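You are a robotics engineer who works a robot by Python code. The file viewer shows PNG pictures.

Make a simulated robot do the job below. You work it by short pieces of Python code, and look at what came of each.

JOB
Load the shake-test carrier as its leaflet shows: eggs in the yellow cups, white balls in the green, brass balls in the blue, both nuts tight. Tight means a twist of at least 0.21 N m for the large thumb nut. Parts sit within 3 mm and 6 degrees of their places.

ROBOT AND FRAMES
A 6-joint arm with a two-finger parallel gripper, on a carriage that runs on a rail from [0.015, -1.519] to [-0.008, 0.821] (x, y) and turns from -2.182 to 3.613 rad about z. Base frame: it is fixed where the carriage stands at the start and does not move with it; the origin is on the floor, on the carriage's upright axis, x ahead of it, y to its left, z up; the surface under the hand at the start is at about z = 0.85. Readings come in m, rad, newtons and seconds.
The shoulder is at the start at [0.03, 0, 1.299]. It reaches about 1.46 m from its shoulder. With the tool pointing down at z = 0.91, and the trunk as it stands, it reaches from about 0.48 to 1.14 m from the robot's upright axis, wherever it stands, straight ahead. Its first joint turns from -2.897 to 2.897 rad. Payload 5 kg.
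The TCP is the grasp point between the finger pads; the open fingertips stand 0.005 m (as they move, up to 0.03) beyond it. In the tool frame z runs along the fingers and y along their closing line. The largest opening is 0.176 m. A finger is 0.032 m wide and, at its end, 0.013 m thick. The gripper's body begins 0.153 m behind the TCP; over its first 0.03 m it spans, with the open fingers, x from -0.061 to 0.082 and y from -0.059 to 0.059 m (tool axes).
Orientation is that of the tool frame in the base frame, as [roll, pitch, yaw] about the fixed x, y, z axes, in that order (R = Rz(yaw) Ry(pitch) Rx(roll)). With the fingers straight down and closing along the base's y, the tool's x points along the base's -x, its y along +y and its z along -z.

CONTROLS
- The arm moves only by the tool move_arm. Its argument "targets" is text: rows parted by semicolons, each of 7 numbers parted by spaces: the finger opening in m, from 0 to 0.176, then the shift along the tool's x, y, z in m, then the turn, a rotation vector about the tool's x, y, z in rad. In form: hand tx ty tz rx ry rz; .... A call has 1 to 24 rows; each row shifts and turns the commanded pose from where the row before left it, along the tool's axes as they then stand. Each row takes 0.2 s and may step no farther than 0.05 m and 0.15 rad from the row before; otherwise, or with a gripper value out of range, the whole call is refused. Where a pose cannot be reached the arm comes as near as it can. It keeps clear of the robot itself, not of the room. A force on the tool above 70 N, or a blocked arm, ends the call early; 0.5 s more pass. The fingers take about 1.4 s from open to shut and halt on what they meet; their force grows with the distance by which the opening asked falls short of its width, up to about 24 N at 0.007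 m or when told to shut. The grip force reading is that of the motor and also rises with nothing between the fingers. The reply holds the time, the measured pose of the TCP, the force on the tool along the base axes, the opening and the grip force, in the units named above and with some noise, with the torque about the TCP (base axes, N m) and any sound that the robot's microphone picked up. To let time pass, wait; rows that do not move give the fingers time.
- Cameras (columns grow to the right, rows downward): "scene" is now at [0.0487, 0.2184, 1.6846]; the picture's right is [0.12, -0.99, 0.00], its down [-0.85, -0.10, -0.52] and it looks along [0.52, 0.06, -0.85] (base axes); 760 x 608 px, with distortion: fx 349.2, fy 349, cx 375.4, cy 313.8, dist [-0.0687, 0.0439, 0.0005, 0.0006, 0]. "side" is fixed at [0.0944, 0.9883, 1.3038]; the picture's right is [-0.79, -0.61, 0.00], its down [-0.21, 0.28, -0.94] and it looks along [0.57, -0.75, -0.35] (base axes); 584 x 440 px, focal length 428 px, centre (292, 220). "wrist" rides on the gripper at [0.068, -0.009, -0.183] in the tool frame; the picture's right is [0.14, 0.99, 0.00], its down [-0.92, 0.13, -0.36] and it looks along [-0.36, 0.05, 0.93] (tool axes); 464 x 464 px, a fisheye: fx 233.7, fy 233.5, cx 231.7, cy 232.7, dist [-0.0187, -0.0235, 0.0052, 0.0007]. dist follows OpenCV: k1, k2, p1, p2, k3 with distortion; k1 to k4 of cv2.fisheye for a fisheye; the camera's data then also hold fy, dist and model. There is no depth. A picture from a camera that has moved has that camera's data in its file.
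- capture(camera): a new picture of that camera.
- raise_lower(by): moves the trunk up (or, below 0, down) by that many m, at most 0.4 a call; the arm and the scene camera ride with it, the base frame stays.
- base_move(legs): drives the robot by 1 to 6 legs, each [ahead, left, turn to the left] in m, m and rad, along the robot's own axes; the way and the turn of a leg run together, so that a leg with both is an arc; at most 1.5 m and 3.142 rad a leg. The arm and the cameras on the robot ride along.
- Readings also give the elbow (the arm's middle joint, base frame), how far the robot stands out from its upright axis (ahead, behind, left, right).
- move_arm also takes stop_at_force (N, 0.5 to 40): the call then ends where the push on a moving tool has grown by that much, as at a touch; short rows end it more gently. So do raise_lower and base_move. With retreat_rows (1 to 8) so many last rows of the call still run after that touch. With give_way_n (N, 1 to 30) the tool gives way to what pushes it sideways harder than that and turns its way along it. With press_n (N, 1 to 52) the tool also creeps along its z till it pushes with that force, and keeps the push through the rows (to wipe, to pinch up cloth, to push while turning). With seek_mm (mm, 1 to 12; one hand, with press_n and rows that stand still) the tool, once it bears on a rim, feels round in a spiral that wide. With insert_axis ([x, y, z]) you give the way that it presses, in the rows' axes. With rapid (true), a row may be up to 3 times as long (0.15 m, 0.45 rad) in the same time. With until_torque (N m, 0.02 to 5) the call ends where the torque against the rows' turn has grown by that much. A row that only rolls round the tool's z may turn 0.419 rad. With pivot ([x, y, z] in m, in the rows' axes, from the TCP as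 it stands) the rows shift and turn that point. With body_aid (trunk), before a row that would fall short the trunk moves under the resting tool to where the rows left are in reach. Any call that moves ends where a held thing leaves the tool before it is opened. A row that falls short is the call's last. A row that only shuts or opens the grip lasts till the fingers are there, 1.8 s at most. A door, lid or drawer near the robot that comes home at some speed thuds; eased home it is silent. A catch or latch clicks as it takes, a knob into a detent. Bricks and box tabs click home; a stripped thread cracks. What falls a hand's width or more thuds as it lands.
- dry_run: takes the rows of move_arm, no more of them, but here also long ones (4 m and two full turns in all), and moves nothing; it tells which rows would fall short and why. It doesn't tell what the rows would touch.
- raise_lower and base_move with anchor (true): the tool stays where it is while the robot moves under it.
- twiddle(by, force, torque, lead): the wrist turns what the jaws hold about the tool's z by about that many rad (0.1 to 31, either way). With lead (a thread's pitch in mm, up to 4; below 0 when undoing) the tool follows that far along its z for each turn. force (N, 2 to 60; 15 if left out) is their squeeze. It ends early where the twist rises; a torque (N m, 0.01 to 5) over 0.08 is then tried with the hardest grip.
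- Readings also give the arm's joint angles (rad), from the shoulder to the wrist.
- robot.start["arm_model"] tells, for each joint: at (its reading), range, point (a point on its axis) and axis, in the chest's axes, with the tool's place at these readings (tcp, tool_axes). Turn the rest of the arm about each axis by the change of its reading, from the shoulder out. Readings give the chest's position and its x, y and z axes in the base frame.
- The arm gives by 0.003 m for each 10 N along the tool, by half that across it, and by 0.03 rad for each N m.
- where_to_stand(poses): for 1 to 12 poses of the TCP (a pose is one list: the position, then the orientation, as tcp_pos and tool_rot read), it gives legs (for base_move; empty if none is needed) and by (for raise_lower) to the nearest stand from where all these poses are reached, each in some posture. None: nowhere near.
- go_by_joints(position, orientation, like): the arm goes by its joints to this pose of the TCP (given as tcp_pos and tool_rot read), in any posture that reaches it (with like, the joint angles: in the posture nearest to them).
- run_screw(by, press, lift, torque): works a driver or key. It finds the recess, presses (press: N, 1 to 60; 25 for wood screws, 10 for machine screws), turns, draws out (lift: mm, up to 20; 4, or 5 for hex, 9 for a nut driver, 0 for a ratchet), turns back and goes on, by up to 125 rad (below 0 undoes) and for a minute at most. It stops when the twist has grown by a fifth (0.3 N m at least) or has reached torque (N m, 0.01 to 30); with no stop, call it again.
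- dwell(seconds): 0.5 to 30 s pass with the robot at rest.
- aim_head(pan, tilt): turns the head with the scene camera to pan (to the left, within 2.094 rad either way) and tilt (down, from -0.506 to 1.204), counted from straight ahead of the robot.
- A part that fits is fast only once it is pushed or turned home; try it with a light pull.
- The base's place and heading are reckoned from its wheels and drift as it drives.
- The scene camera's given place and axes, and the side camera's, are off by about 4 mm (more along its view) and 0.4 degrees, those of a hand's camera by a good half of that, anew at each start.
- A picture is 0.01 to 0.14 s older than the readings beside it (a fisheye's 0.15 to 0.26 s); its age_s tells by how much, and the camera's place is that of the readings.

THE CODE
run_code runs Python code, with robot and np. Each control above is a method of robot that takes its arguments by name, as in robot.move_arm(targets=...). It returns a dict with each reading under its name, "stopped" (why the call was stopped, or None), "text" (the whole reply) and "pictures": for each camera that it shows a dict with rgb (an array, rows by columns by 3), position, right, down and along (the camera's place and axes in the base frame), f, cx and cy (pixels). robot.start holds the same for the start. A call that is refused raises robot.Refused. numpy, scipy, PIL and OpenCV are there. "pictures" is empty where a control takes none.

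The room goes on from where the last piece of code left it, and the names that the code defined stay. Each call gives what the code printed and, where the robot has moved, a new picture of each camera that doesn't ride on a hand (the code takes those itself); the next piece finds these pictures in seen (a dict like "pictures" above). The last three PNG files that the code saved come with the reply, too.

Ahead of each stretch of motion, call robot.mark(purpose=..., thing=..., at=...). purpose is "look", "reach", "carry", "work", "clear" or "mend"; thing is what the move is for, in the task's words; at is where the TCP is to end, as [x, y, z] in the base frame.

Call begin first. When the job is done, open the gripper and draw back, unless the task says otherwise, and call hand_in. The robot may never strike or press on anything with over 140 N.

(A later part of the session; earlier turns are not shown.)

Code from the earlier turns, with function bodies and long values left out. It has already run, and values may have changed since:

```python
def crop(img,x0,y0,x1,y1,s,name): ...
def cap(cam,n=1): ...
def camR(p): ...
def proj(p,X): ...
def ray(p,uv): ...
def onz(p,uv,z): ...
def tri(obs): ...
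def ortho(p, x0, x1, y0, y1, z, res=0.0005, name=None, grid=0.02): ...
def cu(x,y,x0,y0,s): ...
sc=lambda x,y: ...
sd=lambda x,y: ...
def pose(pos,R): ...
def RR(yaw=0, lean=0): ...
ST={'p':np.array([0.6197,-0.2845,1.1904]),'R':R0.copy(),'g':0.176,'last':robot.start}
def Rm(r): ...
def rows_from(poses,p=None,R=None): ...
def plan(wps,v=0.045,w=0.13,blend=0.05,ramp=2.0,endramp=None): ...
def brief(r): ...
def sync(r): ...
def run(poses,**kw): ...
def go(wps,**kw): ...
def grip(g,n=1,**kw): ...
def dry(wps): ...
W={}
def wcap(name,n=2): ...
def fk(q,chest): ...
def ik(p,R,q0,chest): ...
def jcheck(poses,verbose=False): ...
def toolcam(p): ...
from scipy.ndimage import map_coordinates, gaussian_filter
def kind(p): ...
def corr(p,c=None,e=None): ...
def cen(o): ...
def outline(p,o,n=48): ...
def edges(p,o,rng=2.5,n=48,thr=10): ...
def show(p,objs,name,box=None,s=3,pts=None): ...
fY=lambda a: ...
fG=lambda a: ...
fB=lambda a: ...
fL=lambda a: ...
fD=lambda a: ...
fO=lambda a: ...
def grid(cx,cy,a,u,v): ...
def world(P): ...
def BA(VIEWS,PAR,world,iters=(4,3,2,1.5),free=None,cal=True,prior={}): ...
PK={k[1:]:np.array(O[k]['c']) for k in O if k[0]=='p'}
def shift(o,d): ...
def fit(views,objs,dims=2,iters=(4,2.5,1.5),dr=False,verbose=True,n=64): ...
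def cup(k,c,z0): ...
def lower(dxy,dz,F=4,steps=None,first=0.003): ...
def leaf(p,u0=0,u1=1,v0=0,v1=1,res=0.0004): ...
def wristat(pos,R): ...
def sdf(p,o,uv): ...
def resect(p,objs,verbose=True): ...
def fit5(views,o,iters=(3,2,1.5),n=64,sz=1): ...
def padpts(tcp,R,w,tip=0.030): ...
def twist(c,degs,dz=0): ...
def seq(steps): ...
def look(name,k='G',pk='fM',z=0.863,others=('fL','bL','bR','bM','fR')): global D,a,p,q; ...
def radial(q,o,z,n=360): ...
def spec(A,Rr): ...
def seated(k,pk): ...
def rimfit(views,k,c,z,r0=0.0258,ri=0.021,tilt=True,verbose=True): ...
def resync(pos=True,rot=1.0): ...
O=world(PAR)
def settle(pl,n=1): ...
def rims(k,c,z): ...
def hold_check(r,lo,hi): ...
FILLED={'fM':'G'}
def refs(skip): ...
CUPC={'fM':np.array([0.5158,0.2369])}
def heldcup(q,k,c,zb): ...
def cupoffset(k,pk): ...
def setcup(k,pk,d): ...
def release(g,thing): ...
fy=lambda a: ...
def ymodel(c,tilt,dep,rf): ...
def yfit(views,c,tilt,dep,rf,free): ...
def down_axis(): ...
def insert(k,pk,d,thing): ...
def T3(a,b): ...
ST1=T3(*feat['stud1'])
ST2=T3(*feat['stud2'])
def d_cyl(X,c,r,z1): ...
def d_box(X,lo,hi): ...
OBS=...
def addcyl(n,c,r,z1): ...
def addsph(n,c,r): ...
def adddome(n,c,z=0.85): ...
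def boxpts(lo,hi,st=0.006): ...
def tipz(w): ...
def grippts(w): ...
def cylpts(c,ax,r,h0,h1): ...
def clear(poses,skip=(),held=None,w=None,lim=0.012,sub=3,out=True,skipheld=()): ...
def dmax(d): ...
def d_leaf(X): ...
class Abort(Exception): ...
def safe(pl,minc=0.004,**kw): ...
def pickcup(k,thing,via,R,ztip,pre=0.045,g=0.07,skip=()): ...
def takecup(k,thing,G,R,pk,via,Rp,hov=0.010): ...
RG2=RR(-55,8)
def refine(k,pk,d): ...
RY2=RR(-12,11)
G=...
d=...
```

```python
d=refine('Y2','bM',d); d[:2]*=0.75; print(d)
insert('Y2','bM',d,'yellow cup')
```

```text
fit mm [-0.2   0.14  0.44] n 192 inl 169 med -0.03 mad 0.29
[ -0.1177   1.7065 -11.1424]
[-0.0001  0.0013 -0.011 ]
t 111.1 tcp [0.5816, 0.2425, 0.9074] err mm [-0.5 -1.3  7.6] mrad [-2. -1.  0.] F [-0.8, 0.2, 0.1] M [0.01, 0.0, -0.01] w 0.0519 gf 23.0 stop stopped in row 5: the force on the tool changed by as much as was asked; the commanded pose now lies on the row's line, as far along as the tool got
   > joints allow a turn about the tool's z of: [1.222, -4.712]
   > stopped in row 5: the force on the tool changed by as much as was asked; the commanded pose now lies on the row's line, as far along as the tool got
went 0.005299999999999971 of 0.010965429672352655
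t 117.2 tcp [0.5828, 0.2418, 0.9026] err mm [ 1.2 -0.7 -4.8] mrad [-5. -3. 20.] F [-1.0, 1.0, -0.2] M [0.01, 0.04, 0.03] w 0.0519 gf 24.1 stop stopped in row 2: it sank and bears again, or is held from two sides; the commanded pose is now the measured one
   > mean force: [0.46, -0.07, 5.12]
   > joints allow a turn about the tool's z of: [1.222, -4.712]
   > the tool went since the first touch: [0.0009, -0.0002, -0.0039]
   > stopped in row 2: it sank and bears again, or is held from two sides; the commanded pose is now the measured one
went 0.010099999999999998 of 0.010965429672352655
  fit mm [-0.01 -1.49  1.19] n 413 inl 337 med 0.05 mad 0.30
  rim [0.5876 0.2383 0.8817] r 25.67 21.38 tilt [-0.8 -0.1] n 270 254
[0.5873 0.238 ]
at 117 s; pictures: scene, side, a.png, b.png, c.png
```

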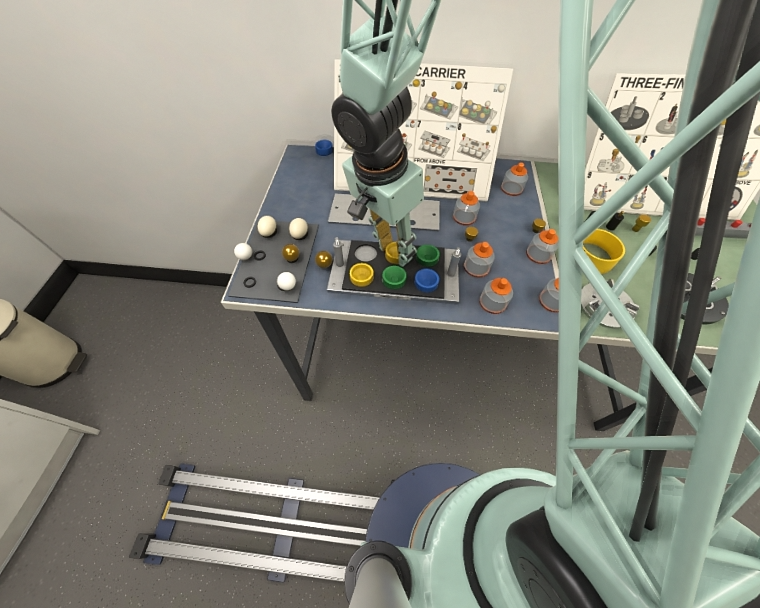

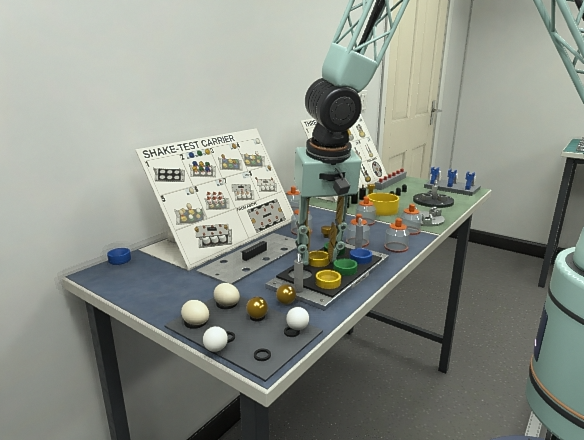

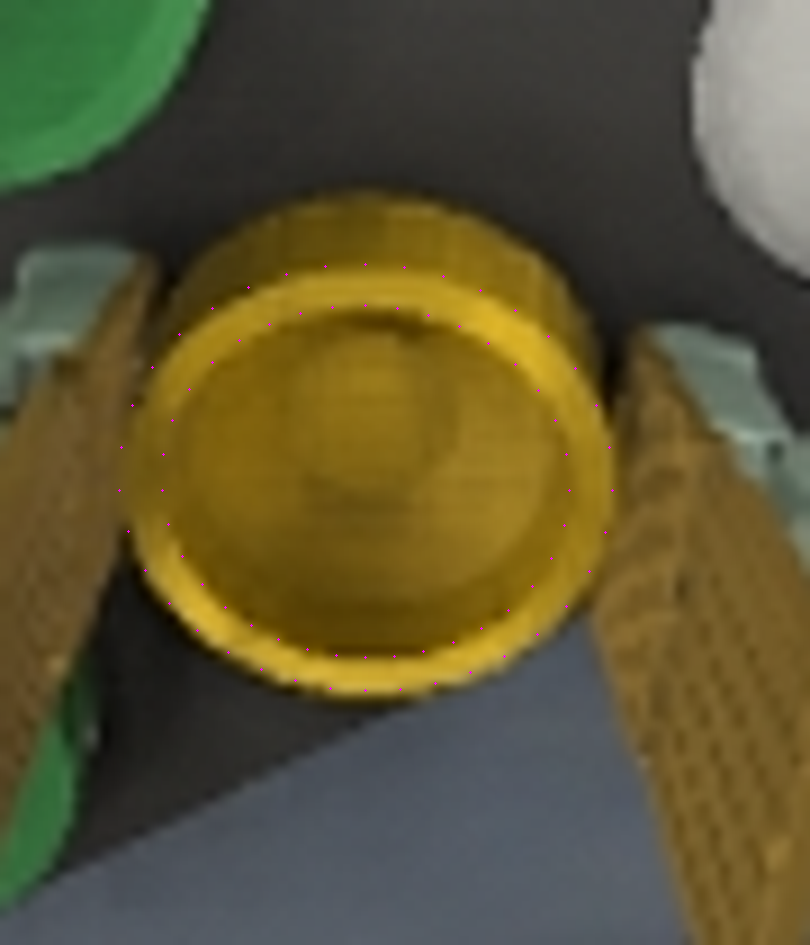

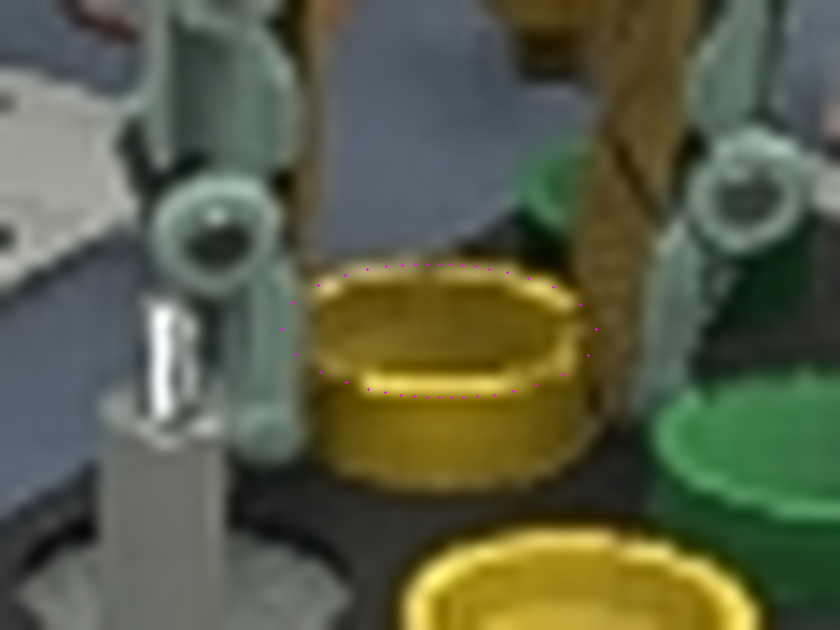

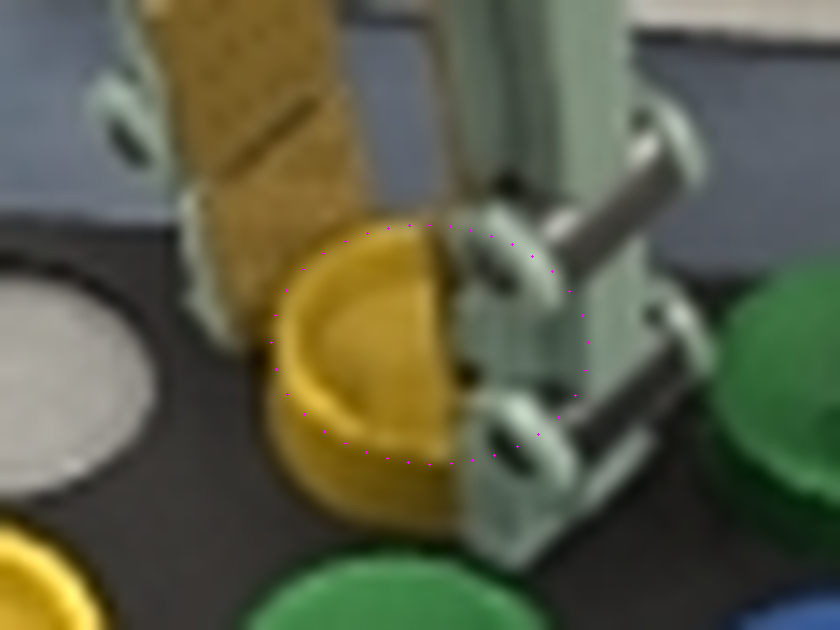

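```python
FILLED['bM']='Y'; addcyl('cup_bM',PK['bM'],0.026,0.881)
release(0.064,'yellow cup'); resync(rot=0.7)
RB2=RR(-23,20); O['B2']['c']=[0.9935,0.4929]
G=pickcup('B2','blue cup',[(ST['p']+[0,0,0.08],RR(-41,12)),([0.70,0.42,1.01],RR(-34,16),0.068),([0.86,0.54,0.99],RR(-26,19))],RB2,0.8615,g=0.068,skip=('cup_bM',))
D=cap('side',2); crop(D['rgb'],40,60,220,300,4,'b.png')
clear(plan([(G,RB2)],v=0.025),skip=('B2',),lim=0.03);
```

```text
t 117.9 tcp [0.5828, 0.2419, 0.9026] err mm [0.  0.1 0. ] mrad [-1. -2.  0.] F [1.0, -0.2, -0.3] M [0.04, 0.05, 0.0] w 0.0641 gf 0.0 stop None
   > mean force: [-0.42, 0.18, 0.47]
   > joints allow a turn about the tool's z of: [1.222, -4.712]
rows 17 max joint step 0.12 min [-0.67  0.42  0.    1.08 -0.5   0.41  1.18] max [-0.52  0.98  0.    2.23 -0.36  0.94  1.68]
clear mm: {'cup_bR': (np.float64(6.9), 0), 'tray': (np.float64(9.9), 0), 'cup_fM': (np.float64(11.1), 0), 'leaflet': (np.float64(14.2), 15), 'carrier': (np.float64(14.9), 0)}
t 121.6 tcp [0.9716, 0.5009, 0.9318] err mm [ 0.5 -1.5 -1.1] mrad [-4. -1. -0.] F [0.0, -0.6, -0.4] M [0.02, -0.01, 0.04] w 0.0678 gf 0.1 stop None
   > joints allow a turn about the tool's z of: [1.745, -4.189]
  fit mm [ 1.71 -1.16] n 51 inl 39 med -0.24 mad 0.36
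clear mm: {'table': (np.float64(6.2), 3), 'wall': (np.float64(8.2), 3), 'leaflet': (np.float64(12.3), 3)}
at 122 s; pictures: scene, side, a.png, b.png
```

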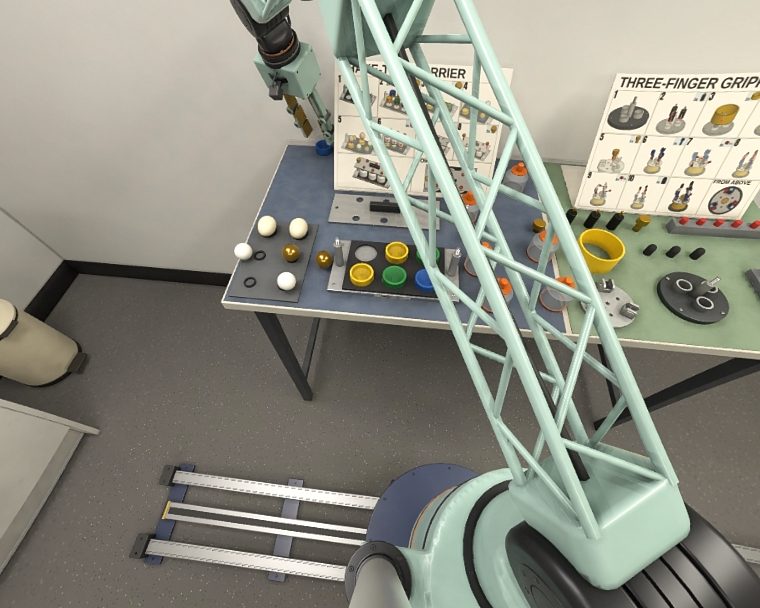

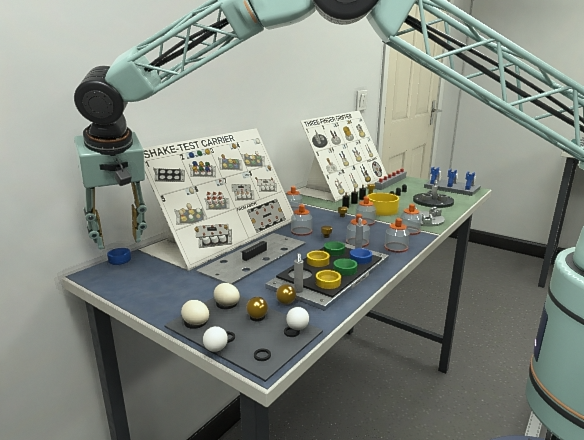

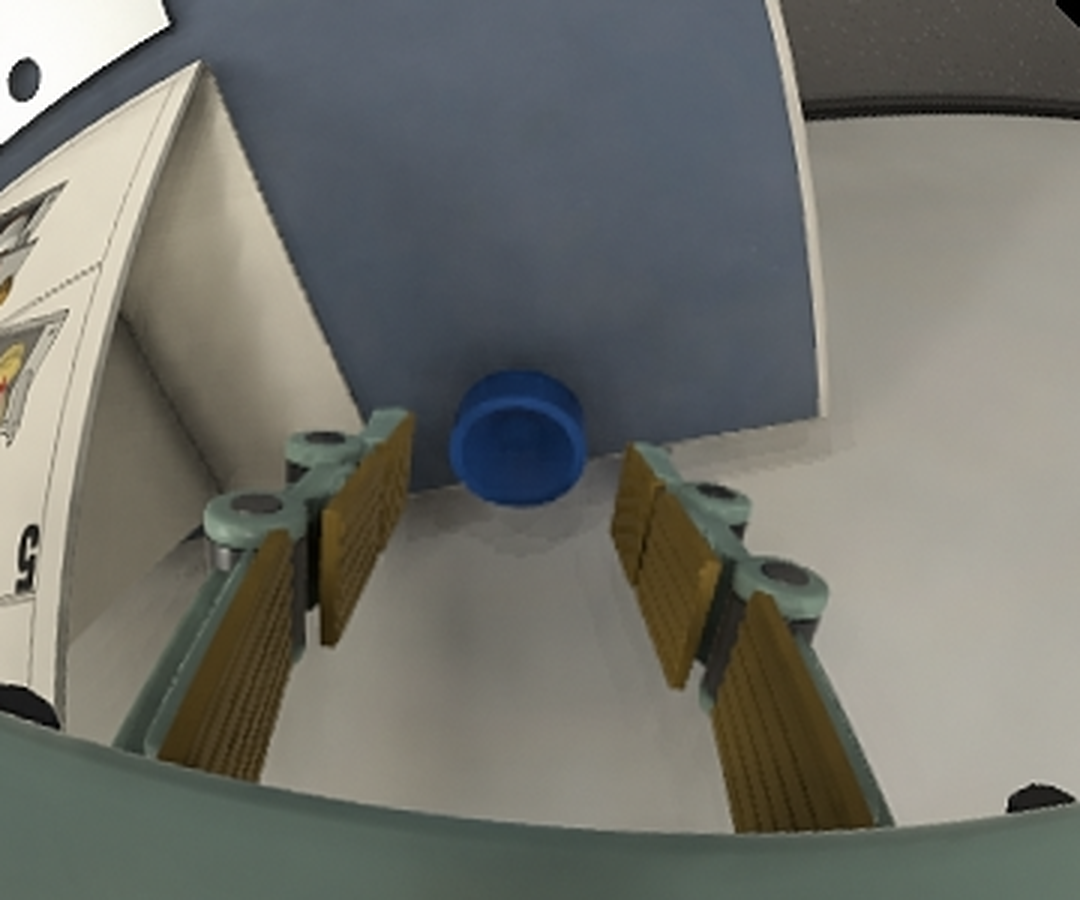

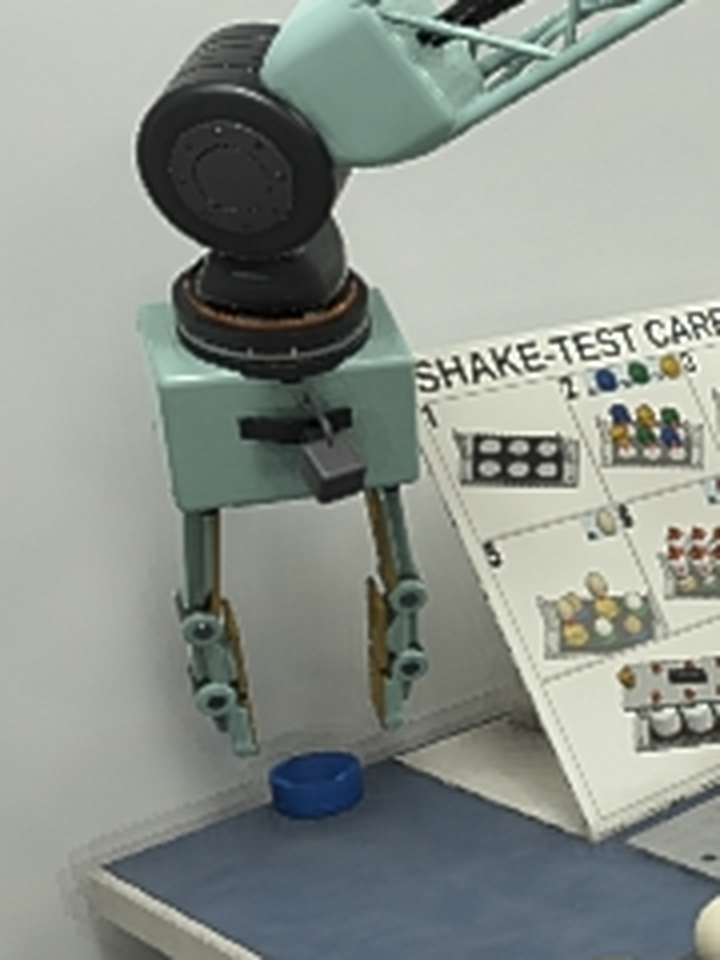

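```python
for nm in ('B2pre','Y2pre','G2pre'):
    q=corr(W[nm])
    for y in (0.9,1.1):
        xs=np.arange(0.96,1.1,0.0005); out=[]
        for z,sg in ((0.0,1),(0.12,-1)):
            uv=proj(q,np.stack([xs,np.full_like(xs,y),np.full_like(xs,z)],1)); v=map_coordinates(W[nm]['rgb'].mean(2),[uv[:,1],uv[:,0]],order=3); g=np.gradient(gaussian_filter(v,3))*sg; out.append(round(xs[g.argmin()],4))
        print(nm,y,'skirting foot, wall',out)
crop(W['B2pre']['rgb'],300,70,420,130,10,'a.png')
```

```text
B2pre 0.9 skirting foot, wall [np.float64(1.0585), np.float64(1.042)]
B2pre 1.1 skirting foot, wall [np.float64(1.031), np.float64(1.04)]
Y2pre 0.9 skirting foot, wall [np.float64(1.0535), np.float64(1.0385)]
Y2pre 1.1 skirting foot, wall [np.float64(1.025), np.float64(1.0355)]
G2pre 0.9 skirting foot, wall [np.float64(1.028), np.float64(1.0385)]
G2pre 1.1 skirting foot, wall [np.float64(1.0275), np.float64(1.0375)]
at 122 s; pictures: a.png
```

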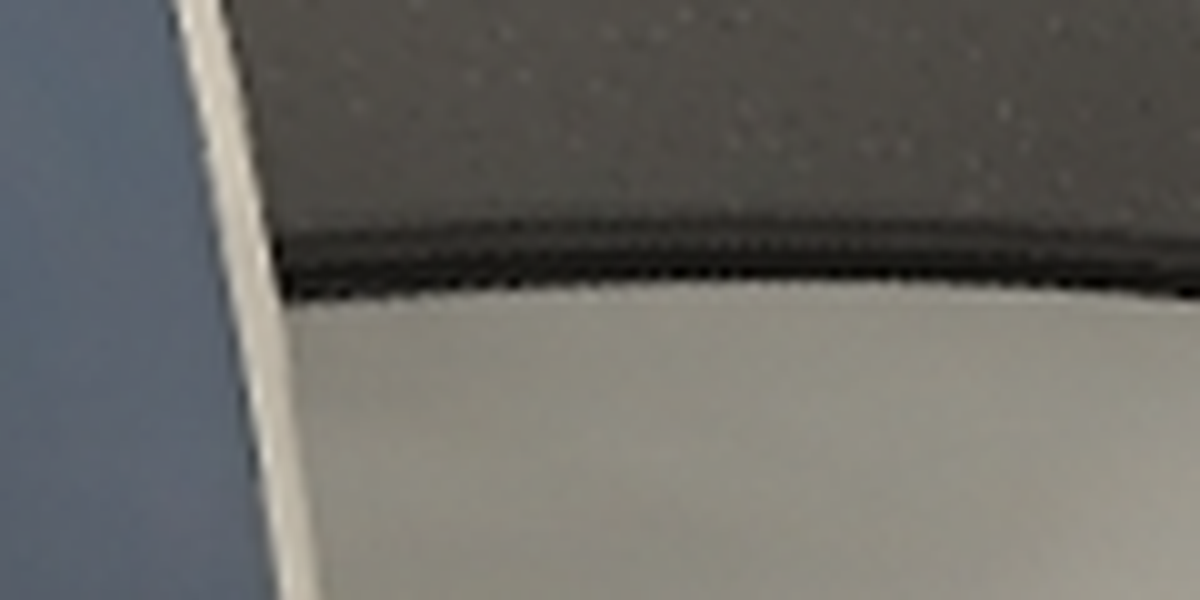

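```python
d=takecup('B2','blue cup',G,RB2,'bL',[(G-RB2[:,2]*0.07,RB2),([0.82,0.51,1.0],RR(-30,20)),([0.64,0.34,1.01],RR(-42,20))],RR(-45,20))
d=refine('B2','bL',d); print(d)
```

```text
rows 4 max joint step 0.02 min [-0.58  0.99  0.    1.07 -0.37  0.88  1.18] max [-0.57  1.02  0.    1.08 -0.37  0.91  1.18]
clear mm: {'table': (np.float64(6.2), 3), 'wall': (np.float64(8.2), 3), 'leaflet': (np.float64(12.3), 3)}
t 122.9 tcp [0.9871, 0.4965, 0.8935] err mm [1.  0.7 2.9] mrad [ 5. -6. -3.] F [0.1, 0.4, -0.1] M [0.0, -0.02, -0.03] w 0.0678 gf 0.0 stop None
   > joints allow a turn about the tool's z of: [1.745, -4.189]
t 123.9 tcp [0.988, 0.4977, 0.8915] err mm [1.9 1.9 0.9] mrad [ 5. -6. -3.] F [0.3, 0.3, -1.2] M [-0.03, -0.04, -0.02] w 0.052 gf 23.3 stop None
   > mean force: [0.14, 0.2, 0.1]
   > joints allow a turn about the tool's z of: [1.745, -4.189]
held True
  fit mm [ 1.87 -0.33  0.36] n 65 inl 58 med 0.00 mad 0.19
cup-tcp [ 0.0074 -0.0051 -0.0411]
off [ 0.0068 -0.0002  0.0438]
rows 17 max joint step 0.11 min [-0.7   0.45  0.    1.08 -0.74  0.53  1.18] max [-0.57  1.01  0.    2.16 -0.37  0.92  2.15]
clear mm: {'held>table': (np.float64(2.5), 0), 'held>tray': (np.float64(5.0), 15), 'held>carrier': (np.float64(10.0), 15), 'table': (np.float64(11.4), 0), 'cup_fL': (np.float64(12.2), 15), 'leaflet': (np.float64(12.3), 0), 'wall': (np.float64(13.2), 0), 'cup_bM': (np.float64(13.6), 15), 'tray': (np.float64(13.9), 15)}
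t 127.6 tcp [0.5826, 0.3181, 0.9124] err mm [ 1.9  2.  -1.1] mrad [ 4. -2.  3.] F [-0.4, 0.0, -0.3] M [0.04, -0.08, 0.02] w 0.052 gf 23.7 stop None
   > joints allow a turn about the tool's z of: [0.873, -5.061]
  fit mm [ 1.87 -0.33  0.36] n 65 inl 58 med 0.00 mad 0.19
  fit mm [ 0.37 -1.52  0.41] n 355 inl 305 med 0.06 mad 0.30
  fit mm [ 1.37 -1.08 -1.63] n 87 inl 75 med 0.01 mad 0.23
cam [-0.0001 -0.0246  0.2368] [-0.     -0.0244  0.2392] table z 0.8503627109511708
pocket-cup mm [-0.8236 -1.8697 -8.3879]
  fit mm [ 0.34 -0.12 -0.12] n 119 inl 87 med -0.08 mad 0.34
[-1.161  -1.7512 -8.2669]
[-0.001  -0.0018 -0.0083]
at 128 s; pictures: scene, side, a.png
```

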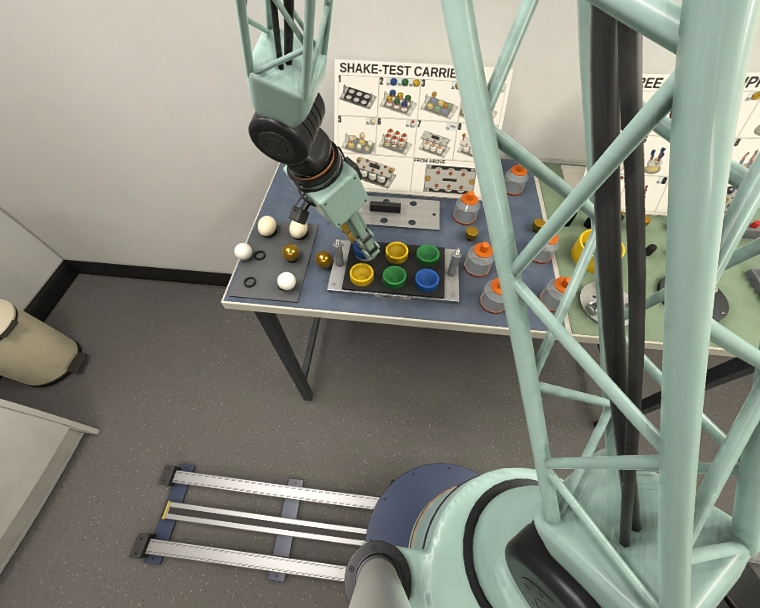

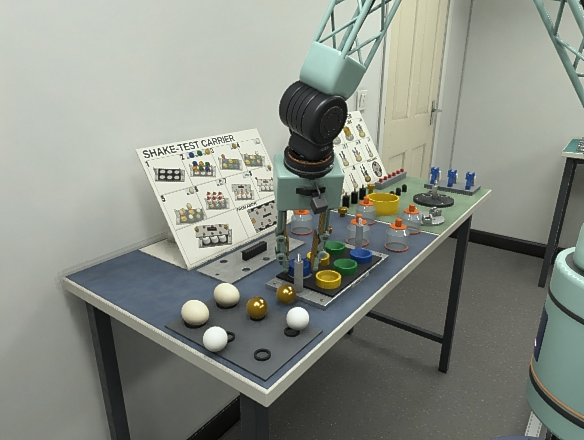

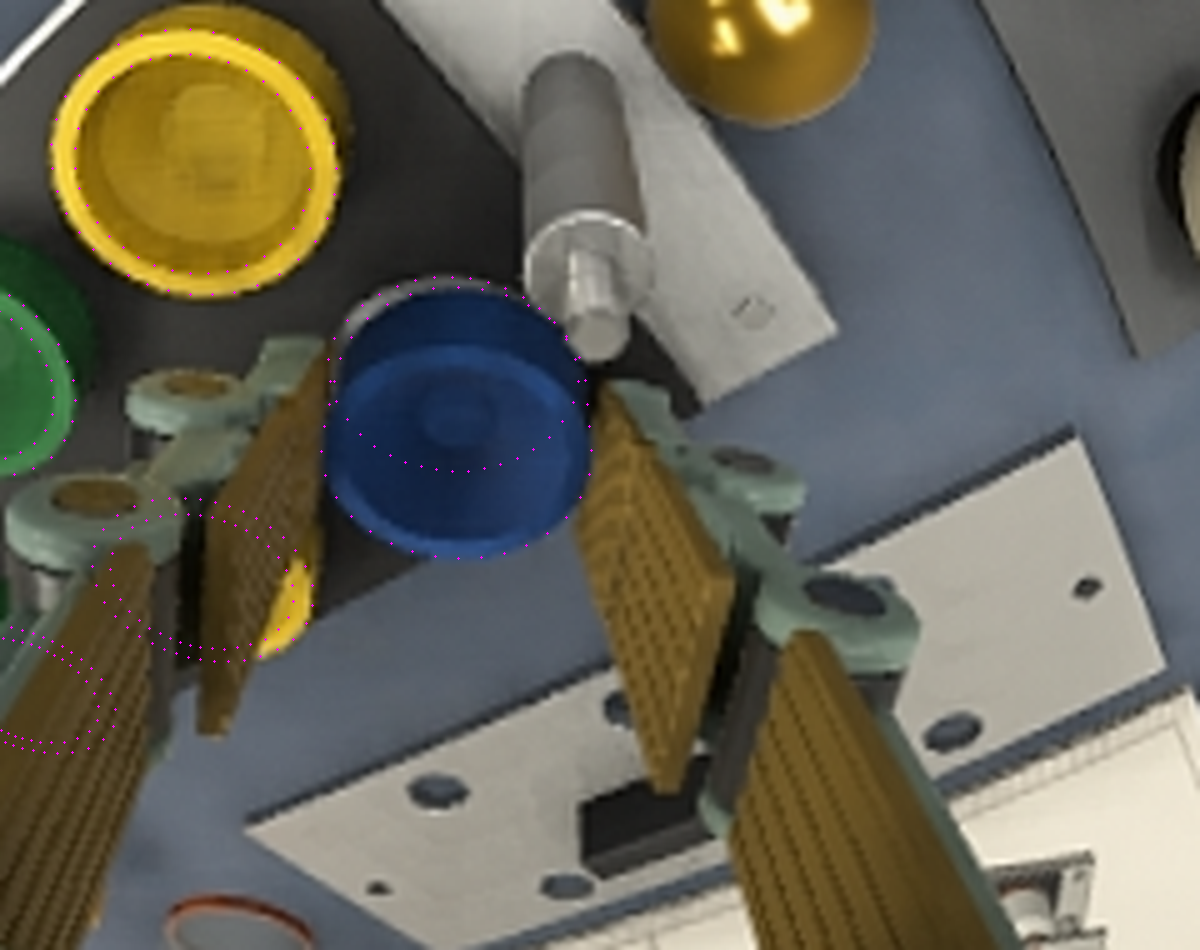

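```python
d[:2]*=0.7; d[2]=-0.009
insert('B2','bL',d,'blue cup')
```

```text
t 128.8 tcp [0.5811, 0.3161, 0.9086] err mm [1.1 1.3 5.3] mrad [ 4. -2.  3.] F [0.0, 0.6, 0.0] M [0.01, 0.03, -0.03] w 0.052 gf 23.3 stop stopped in row 4: the force on the tool changed by as much as was asked; the commanded pose now lies on the row's line, as far along as the tool got
   > joints allow a turn about the tool's z of: [0.873, -5.061]
   > stopped in row 4: the force on the tool changed by as much as was asked; the commanded pose now lies on the row's line, as far along as the tool got
went 0.0038000000000000256 of 0.009
t 135.0 tcp [0.5805, 0.3155, 0.9048] err mm [-0.6 -0.6 -3.8] mrad [ 8. -3. 18.] F [-1.4, 0.5, 0.1] M [0.02, -0.01, 0.03] w 0.052 gf 23.8 stop stopped in row 2: it sank and bears again, or is held from two sides; the commanded pose is now the measured one
   > mean force: [-0.54, -0.64, 5.08]
   > joints allow a turn about the tool's z of: [0.873, -5.061]
   > the tool went since the first touch: [0.0, -0.0012, -0.0043]
   > stopped in row 2: it sank and bears again, or is held from two sides; the commanded pose is now the measured one
went 0.00759999999999994 of 0.009
  fit mm [ 1.26 -0.35  0.66] n 369 inl 312 med 0.05 mad 0.29
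  rim [0.5861 0.3092 0.8818] r 25.61 20.99 tilt [-0.7  0.2] n 219 179
[0.5866 0.3099]
at 135 s; pictures: scene, side, a.png, b.png, c.png
```

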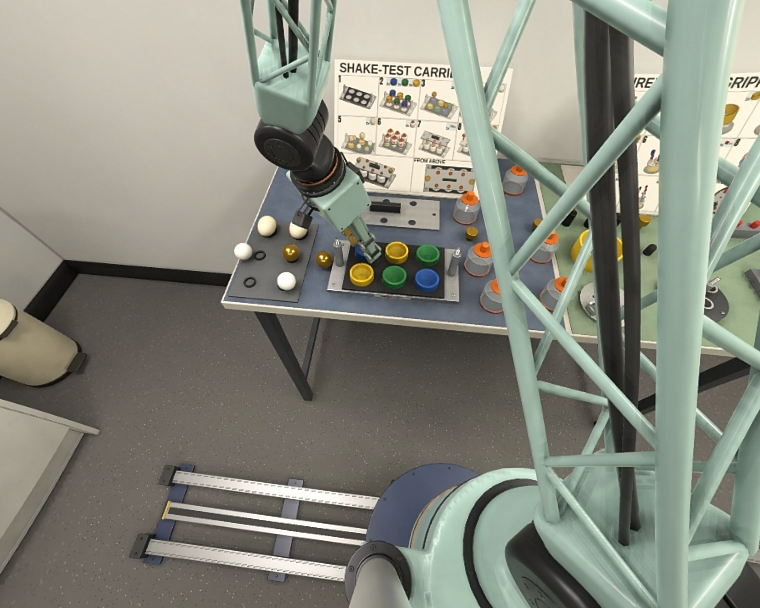

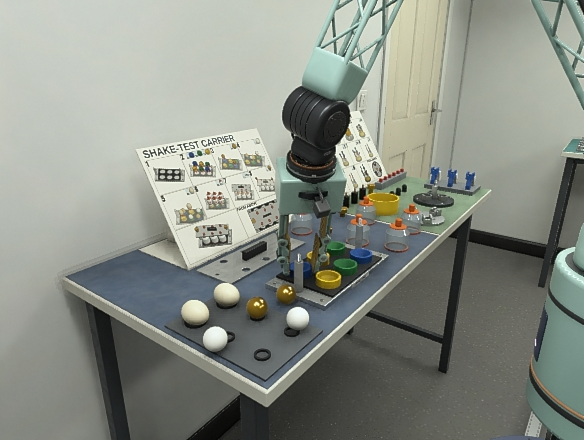

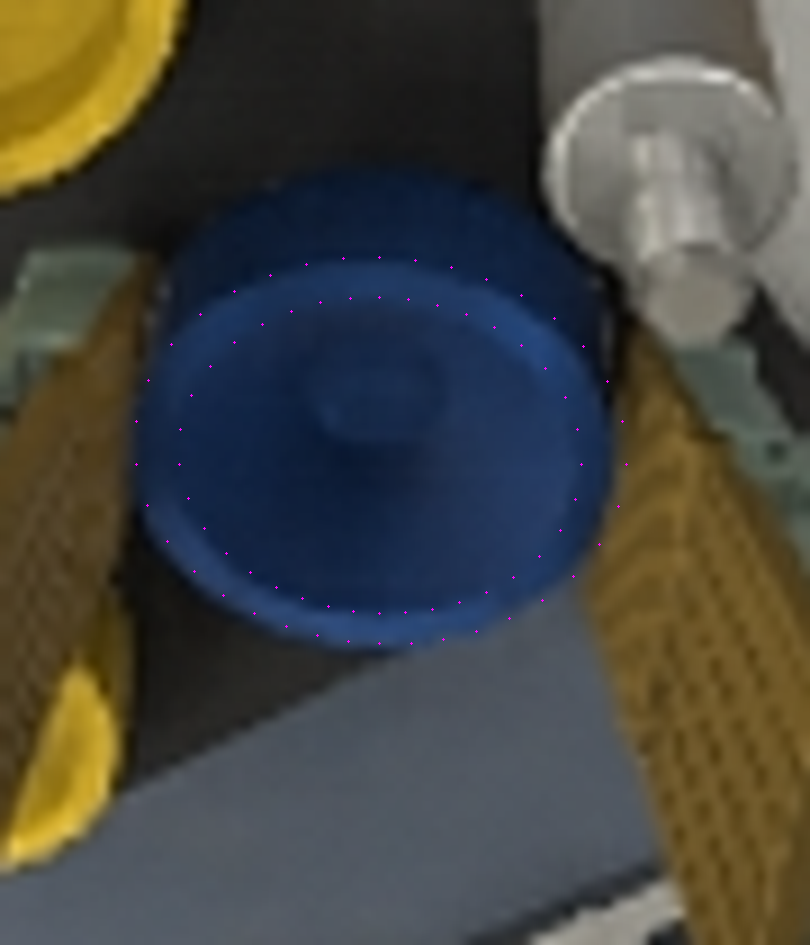

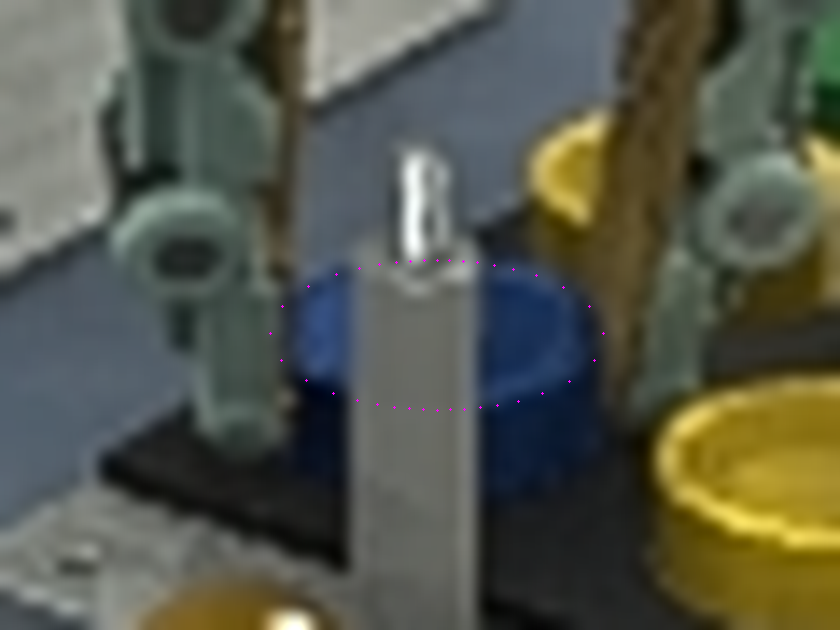

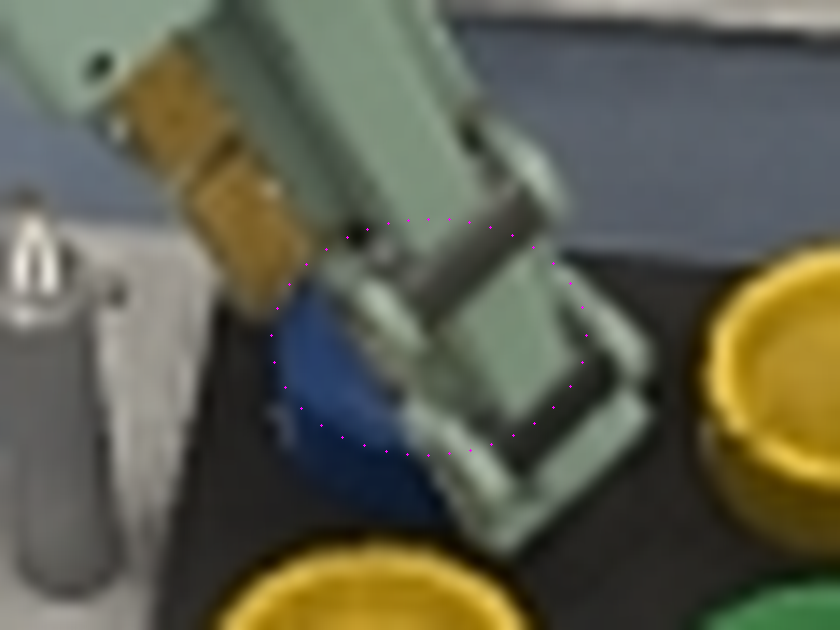

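```python
FILLED['bL']='B'; addcyl('cup_bL',PK['bL'],0.026,0.881)
for n,s in (('studL',ST1),('studR',ST2)): OBS[n]=lambda X,s=s:np.minimum(d_cyl(X,s,0.0105,0.931),d_cyl(X,s,0.0045,0.946))
def preball(k,thing,via,R,g,below,skip=(),pre=0.04):
    c=np.array(O[k]['c']); ax=R[:,2]; G=c-ax*(tipz(2*O[k]['r'])-below)
    robot.mark(purpose='reach',thing=thing,at=list(G))
    pl=settle(plan(via+[(G-ax*(pre+0.035),R,g),(G-ax*pre,R,g)],blend=0.04)); r=run(safe(pl,skip=skip))
    p=wcap(k+'pre'); q=corr(p); x,L=fit(q,O[k]); show(q,L,'a.png',(100,100,380,340),4)
    Sx=cap('scene',2); D=cap('side',2); x2,_=fit([corr(Sx),corr(D)],O[k],iters=(1.5,1.2))
    tc=corr(wristat(np.array(r['tcp_pos']),Rm(r))); x3,_=fit(dict(tc,rgb=p['rgb']),O[k])
    e=np.array(r['tcp_pos'])-ST['p']; ST['p']=ST['p']+0.6*e; resync(pos=False,rot=0.6); return G+np.r_[(x3+x2)/2,0]
release(0.062,'blue cup'); resync(rot=0.7)
RBB=RR(-88)
G=preball('brassB','brass ball',[(ST['p']+[0.004,-0.004,0.075],RR(-50,14)),([0.56,0.385,0.995],RR(-75,3),0.058)],RBB,0.058,0.006,skip=('cup_bL',)); print(G)
```

```text
t 135.6 tcp [0.5809, 0.3133, 0.9046] err mm [ 0.4 -2.2 -0.2] mrad [ 1. -1.  1.] F [-0.1, 0.2, 0.0] M [0.0, 0.0, 0.01] w 0.062 gf 0.0 stop None
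   > mean force: [-0.63, 1.15, -0.09]
   > joints allow a turn about the tool's z of: [0.873, -5.061]
rows 11 max joint step 0.18 min [-0.68  0.46  0.    2.   -0.68  0.52  1.88] max [-0.64  0.53  0.    2.16 -0.    0.7   2.19]
clear mm: {'cup_bM': (np.float64(7.9), 0), 'tray': (np.float64(10.6), 0), 'cup_fL': (np.float64(11.9), 0), 'studL': (np.float64(14.7), 4)}
t 138.0 tcp [0.5537, 0.4042, 0.9319] err mm [ 0.8  0.5 -0.8] mrad [-4.  1.  0.] F [0.6, 0.4, 0.3] M [0.01, -0.03, 0.01] w 0.058 gf 0.0 stop None
   > joints allow a turn about the tool's z of: [0.698, -5.236]
  fit mm [-0.96  0.34] n 64 inl 53 med 0.34 mad 0.50
  fit mm [-0.1  -0.26] n 104 inl 104 med 0.07 mad 0.21
  fit mm [1.18 0.6 ] n 64 inl 44 med 0.38 mad 0.56
[0.5534 0.4039 0.8927]
at 138 s; pictures: scene, side, a.png
```

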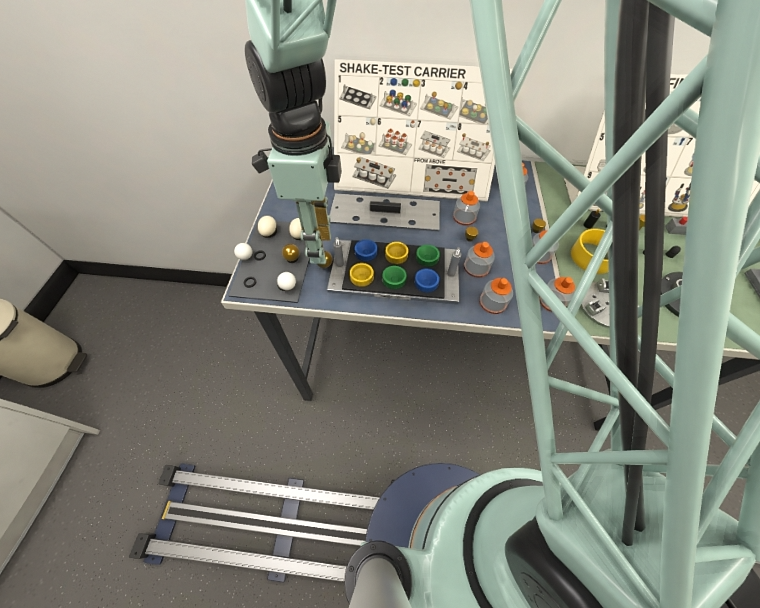

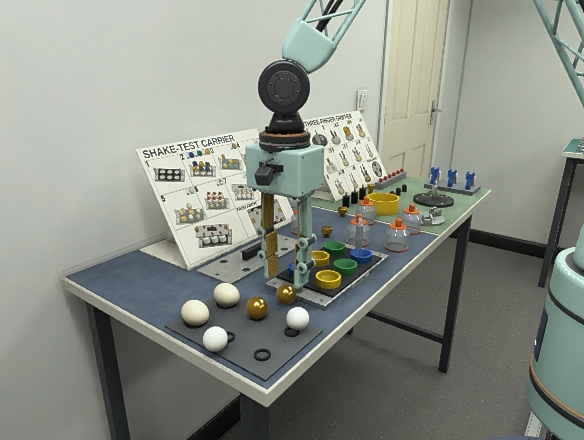

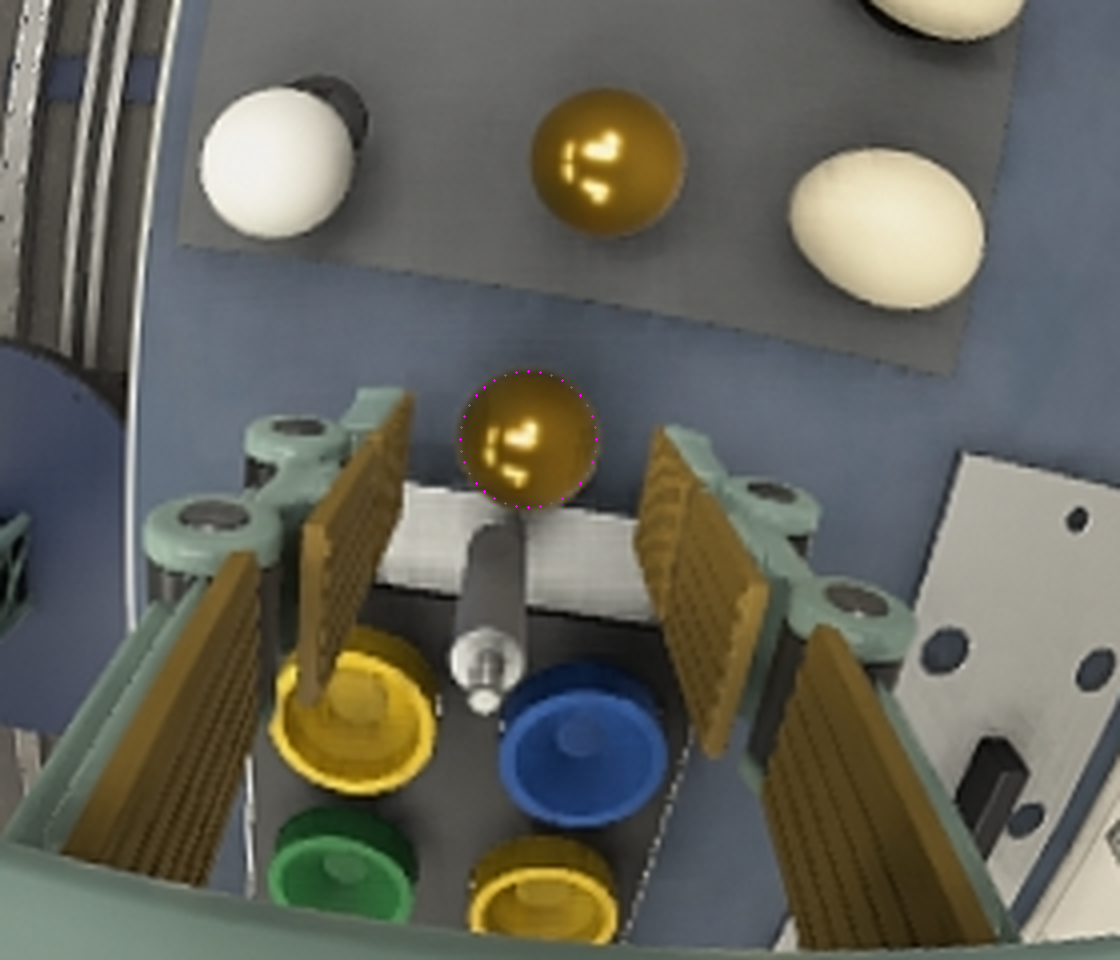

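```python
def sphpts(c,r):
    a=np.random.RandomState(0).randn(200,3); return np.array(c)+r*a/np.linalg.norm(a,axis=1,keepdims=True)
def takeball(k,thing,G,R,g,pk,via,Rp,zrel,hov=0.008):
    rr=O[k]['r']
    r=run(safe(settle(plan([(G,R)],v=0.025)),skip=(k,))); r=grip(g); p=wcap(k+'held')
    if not hold_check(r,2*rr-0.005,2*rr+0.002): return
    OBS.pop(k,None)
    tc=dict(corr(wristat(ST['p'],ST['R'])),rgb=p['rgb']); o=dict(O[k]); o['c']=np.array(o['c'])+(ST['p']-p['tcp'])*[0,0,1]; x,L=fit(tc,o)
    off=ST['R'].T@(L[0]['c']-ST['p']); print('off',off)
    T=np.r_[CUPC[pk],zrel+hov]-Rp@off
    robot.mark(purpose='carry',thing=thing,at=list(T-[0,0,hov]))
    pl=settle(plan(via+[(T+[0,0,0.07],Rp),(T,Rp)],blend=0.04)); r=run(safe(pl,held=sphpts(off,rr),w=2*rr,skipheld=('cup_'+pk,)))
    p=wcap(k+'hov',2); q=resect(p,refs(pk)); o['c']=p['tcp']+p['R']@off; Sx=cap('scene',2); D=cap('side',2)
    x,L=fit([q,corr(Sx),corr(D)],o,dims=3,iters=(3,2,1.3)); d=np.r_[CUPC[pk],zrel]-L[0]['c']; print('cup-ball mm',d*1e3)
    show(q,L+rims(FILLED[pk],CUPC[pk],0.8811),'a.png',(140,130,380,320),4)
    u=proj(corr(D),L[0]['c'])[0].astype(int); show(corr(D),L,'b.png',(u[0]-35,u[1]-30,u[0]+35,u[1]+30),12)
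    return d
d=takeball('brassB','brass ball',G,RBB,0.0,'bL',[(G+[0,0.003,0.105],RR(-82))],RR(-70),0.8875)
```

```text
rows 5 max joint step 0.03 min [-0.66  0.54  0.    2.04 -0.    0.5   2.19] max [-0.66  0.59  0.    2.06 -0.    0.56  2.19]
clear mm: {'carrier': (np.float64(5.7), 3), 'table': (np.float64(11.7), 3)}
t 139.1 tcp [0.5539, 0.4049, 0.8925] err mm [ 0.5  1.  -0.2] mrad [-4.  3.  0.] F [-0.4, -1.0, -0.7] M [0.0, -0.01, 0.0] w 0.058 gf 0.1 stop None
   > joints allow a turn about the tool's z of: [0.698, -5.236]
t 140.3 tcp [0.5529, 0.4054, 0.8937] err mm [-0.5  1.5  1. ] mrad [-4.  1.  0.] F [0.3, 0.3, -0.1] M [0.02, -0.03, 0.03] w 0.0399 gf 23.2 stop None
   > mean force: [-0.06, -0.03, 0.57]
   > joints allow a turn about the tool's z of: [0.698, -5.236]
held False
at 140 s; pictures: scene, side
```

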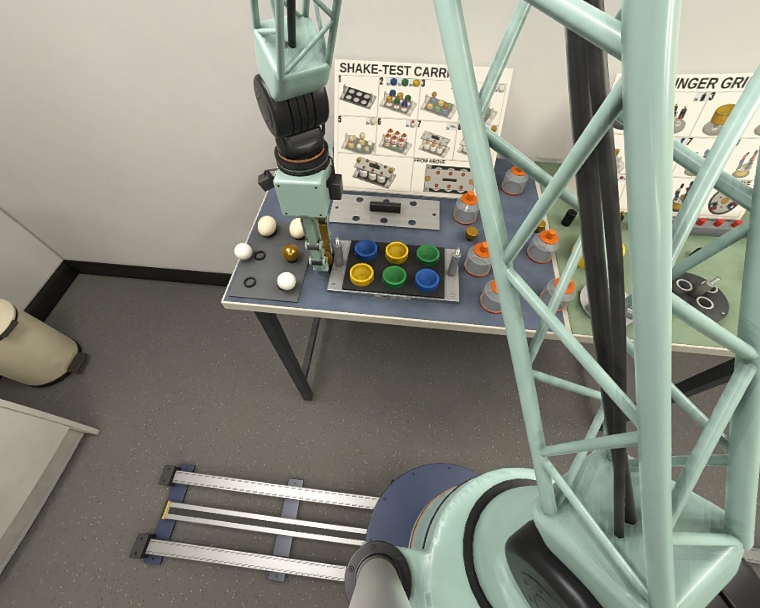

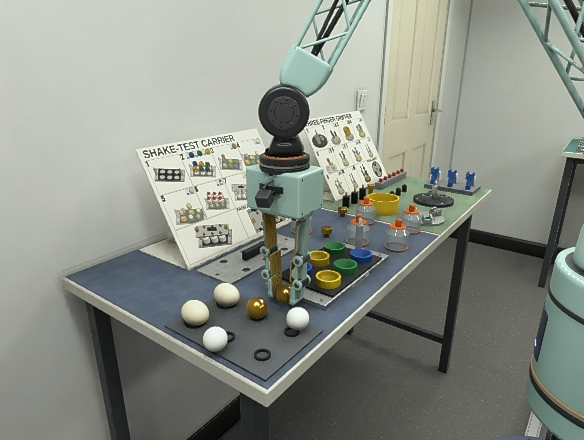

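```python
for k in ('brassA','brassB'): O[k]['r']=0.0193
def takeball(k,thing,G,R,g,pk,via,Rp,zrel,hov=0.008,held=False):
    rr=O[k]['r']
    if not held: r=run(safe(settle(plan([(G,R)],v=0.025)),skip=(k,))); r=grip(g)
    r=ST['last']; p=wcap(k+'held')
    if not hold_check(r,0.035,0.043): return
    OBS.pop(k,None)
    tc=dict(corr(wristat(ST['p'],ST['R'])),rgb=p['rgb']); o=dict(O[k]); o['c']=np.array(o['c'])+(ST['p']-p['tcp'])*[0,0,1]; x,L=fit(tc,o)
    off=ST['R'].T@(L[0]['c']-ST['p']); print('off',off)
    T=np.r_[CUPC[pk],zrel+hov]-Rp@off
    robot.mark(purpose='carry',thing=thing,at=list(T-[0,0,hov]))
    pl=settle(plan(via+[(T+[0,0,0.075],Rp),(T,Rp)],blend=0.04)); r=run(safe(pl,held=sphpts(off,0.02),w=0.04,skipheld=('cup_'+pk,)))
    p=wcap(k+'hov',2); q=resect(p,refs(pk)); o['c']=p['tcp']+p['R']@off; Sx=cap('scene',2); D=cap('side',2)
    x,L=fit([q,corr(Sx),corr(D)],o,dims=3,iters=(3,2,1.3)); d=np.r_[CUPC[pk],zrel]-L[0]['c']; print('cup-ball mm',d*1e3)
    show(q,L+rims(FILLED[pk],CUPC[pk],0.8811),'a.png',(140,130,380,320),4)
    u=proj(corr(D),L[0]['c'])[0].astype(int); show(corr(D),L,'b.png',(u[0]-35,u[1]-30,u[0]+35,u[1]+30),12)
    return d
d=takeball('brassB','brass ball',G,RBB,0.0,'bL',[(G+[0,0.004,0.115],RR(-82))],RR(-70),0.888,held=True)
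```

```text
held True
  fit mm [ 0.88 -0.28] n 42 inl 38 med -0.15 mad 0.25
off [-0.0005  0.0003  0.0255]
rows 9 max joint step 0.16 min [-0.66  0.44  0.    2.   -0.    0.52  1.73] max [-0.51  0.56  0.    2.1  -0.    0.69  2.18]
clear mm: {'held>table': (np.float64(3.4), 0), 'held>carrier': (np.float64(7.0), 0), 'held>studL': (np.float64(8.2), 0), 'carrier': (np.float64(9.8), 0), 'cup_bL': (np.float64(9.9), 7), 'held>tray': (np.float64(11.3), 7), 'cup_fL': (np.float64(13.1), 7), 'studL': (np.float64(14.4), 1)}
t 142.5 tcp [0.5855, 0.3114, 0.922] err mm [-0.2  1.9  0.5] mrad [ 3. -3. -5.] F [-0.1, 0.1, -3.4] M [0.01, 0.04, 0.02] w 0.0399 gf 23.6 stop None
   > joints allow a turn about the tool's z of: [1.222, -4.712]
  fit mm [0.47 0.78 0.6 ] n 406 inl 343 med 0.07 mad 0.34
  fit mm [-1.96 -1.16 -0.35] n 87 inl 66 med 0.11 mad 0.38
cup-ball mm [ 2.0678 -0.7938 -8.1341]
at 142 s; pictures: scene, side, a.png, b.png
```

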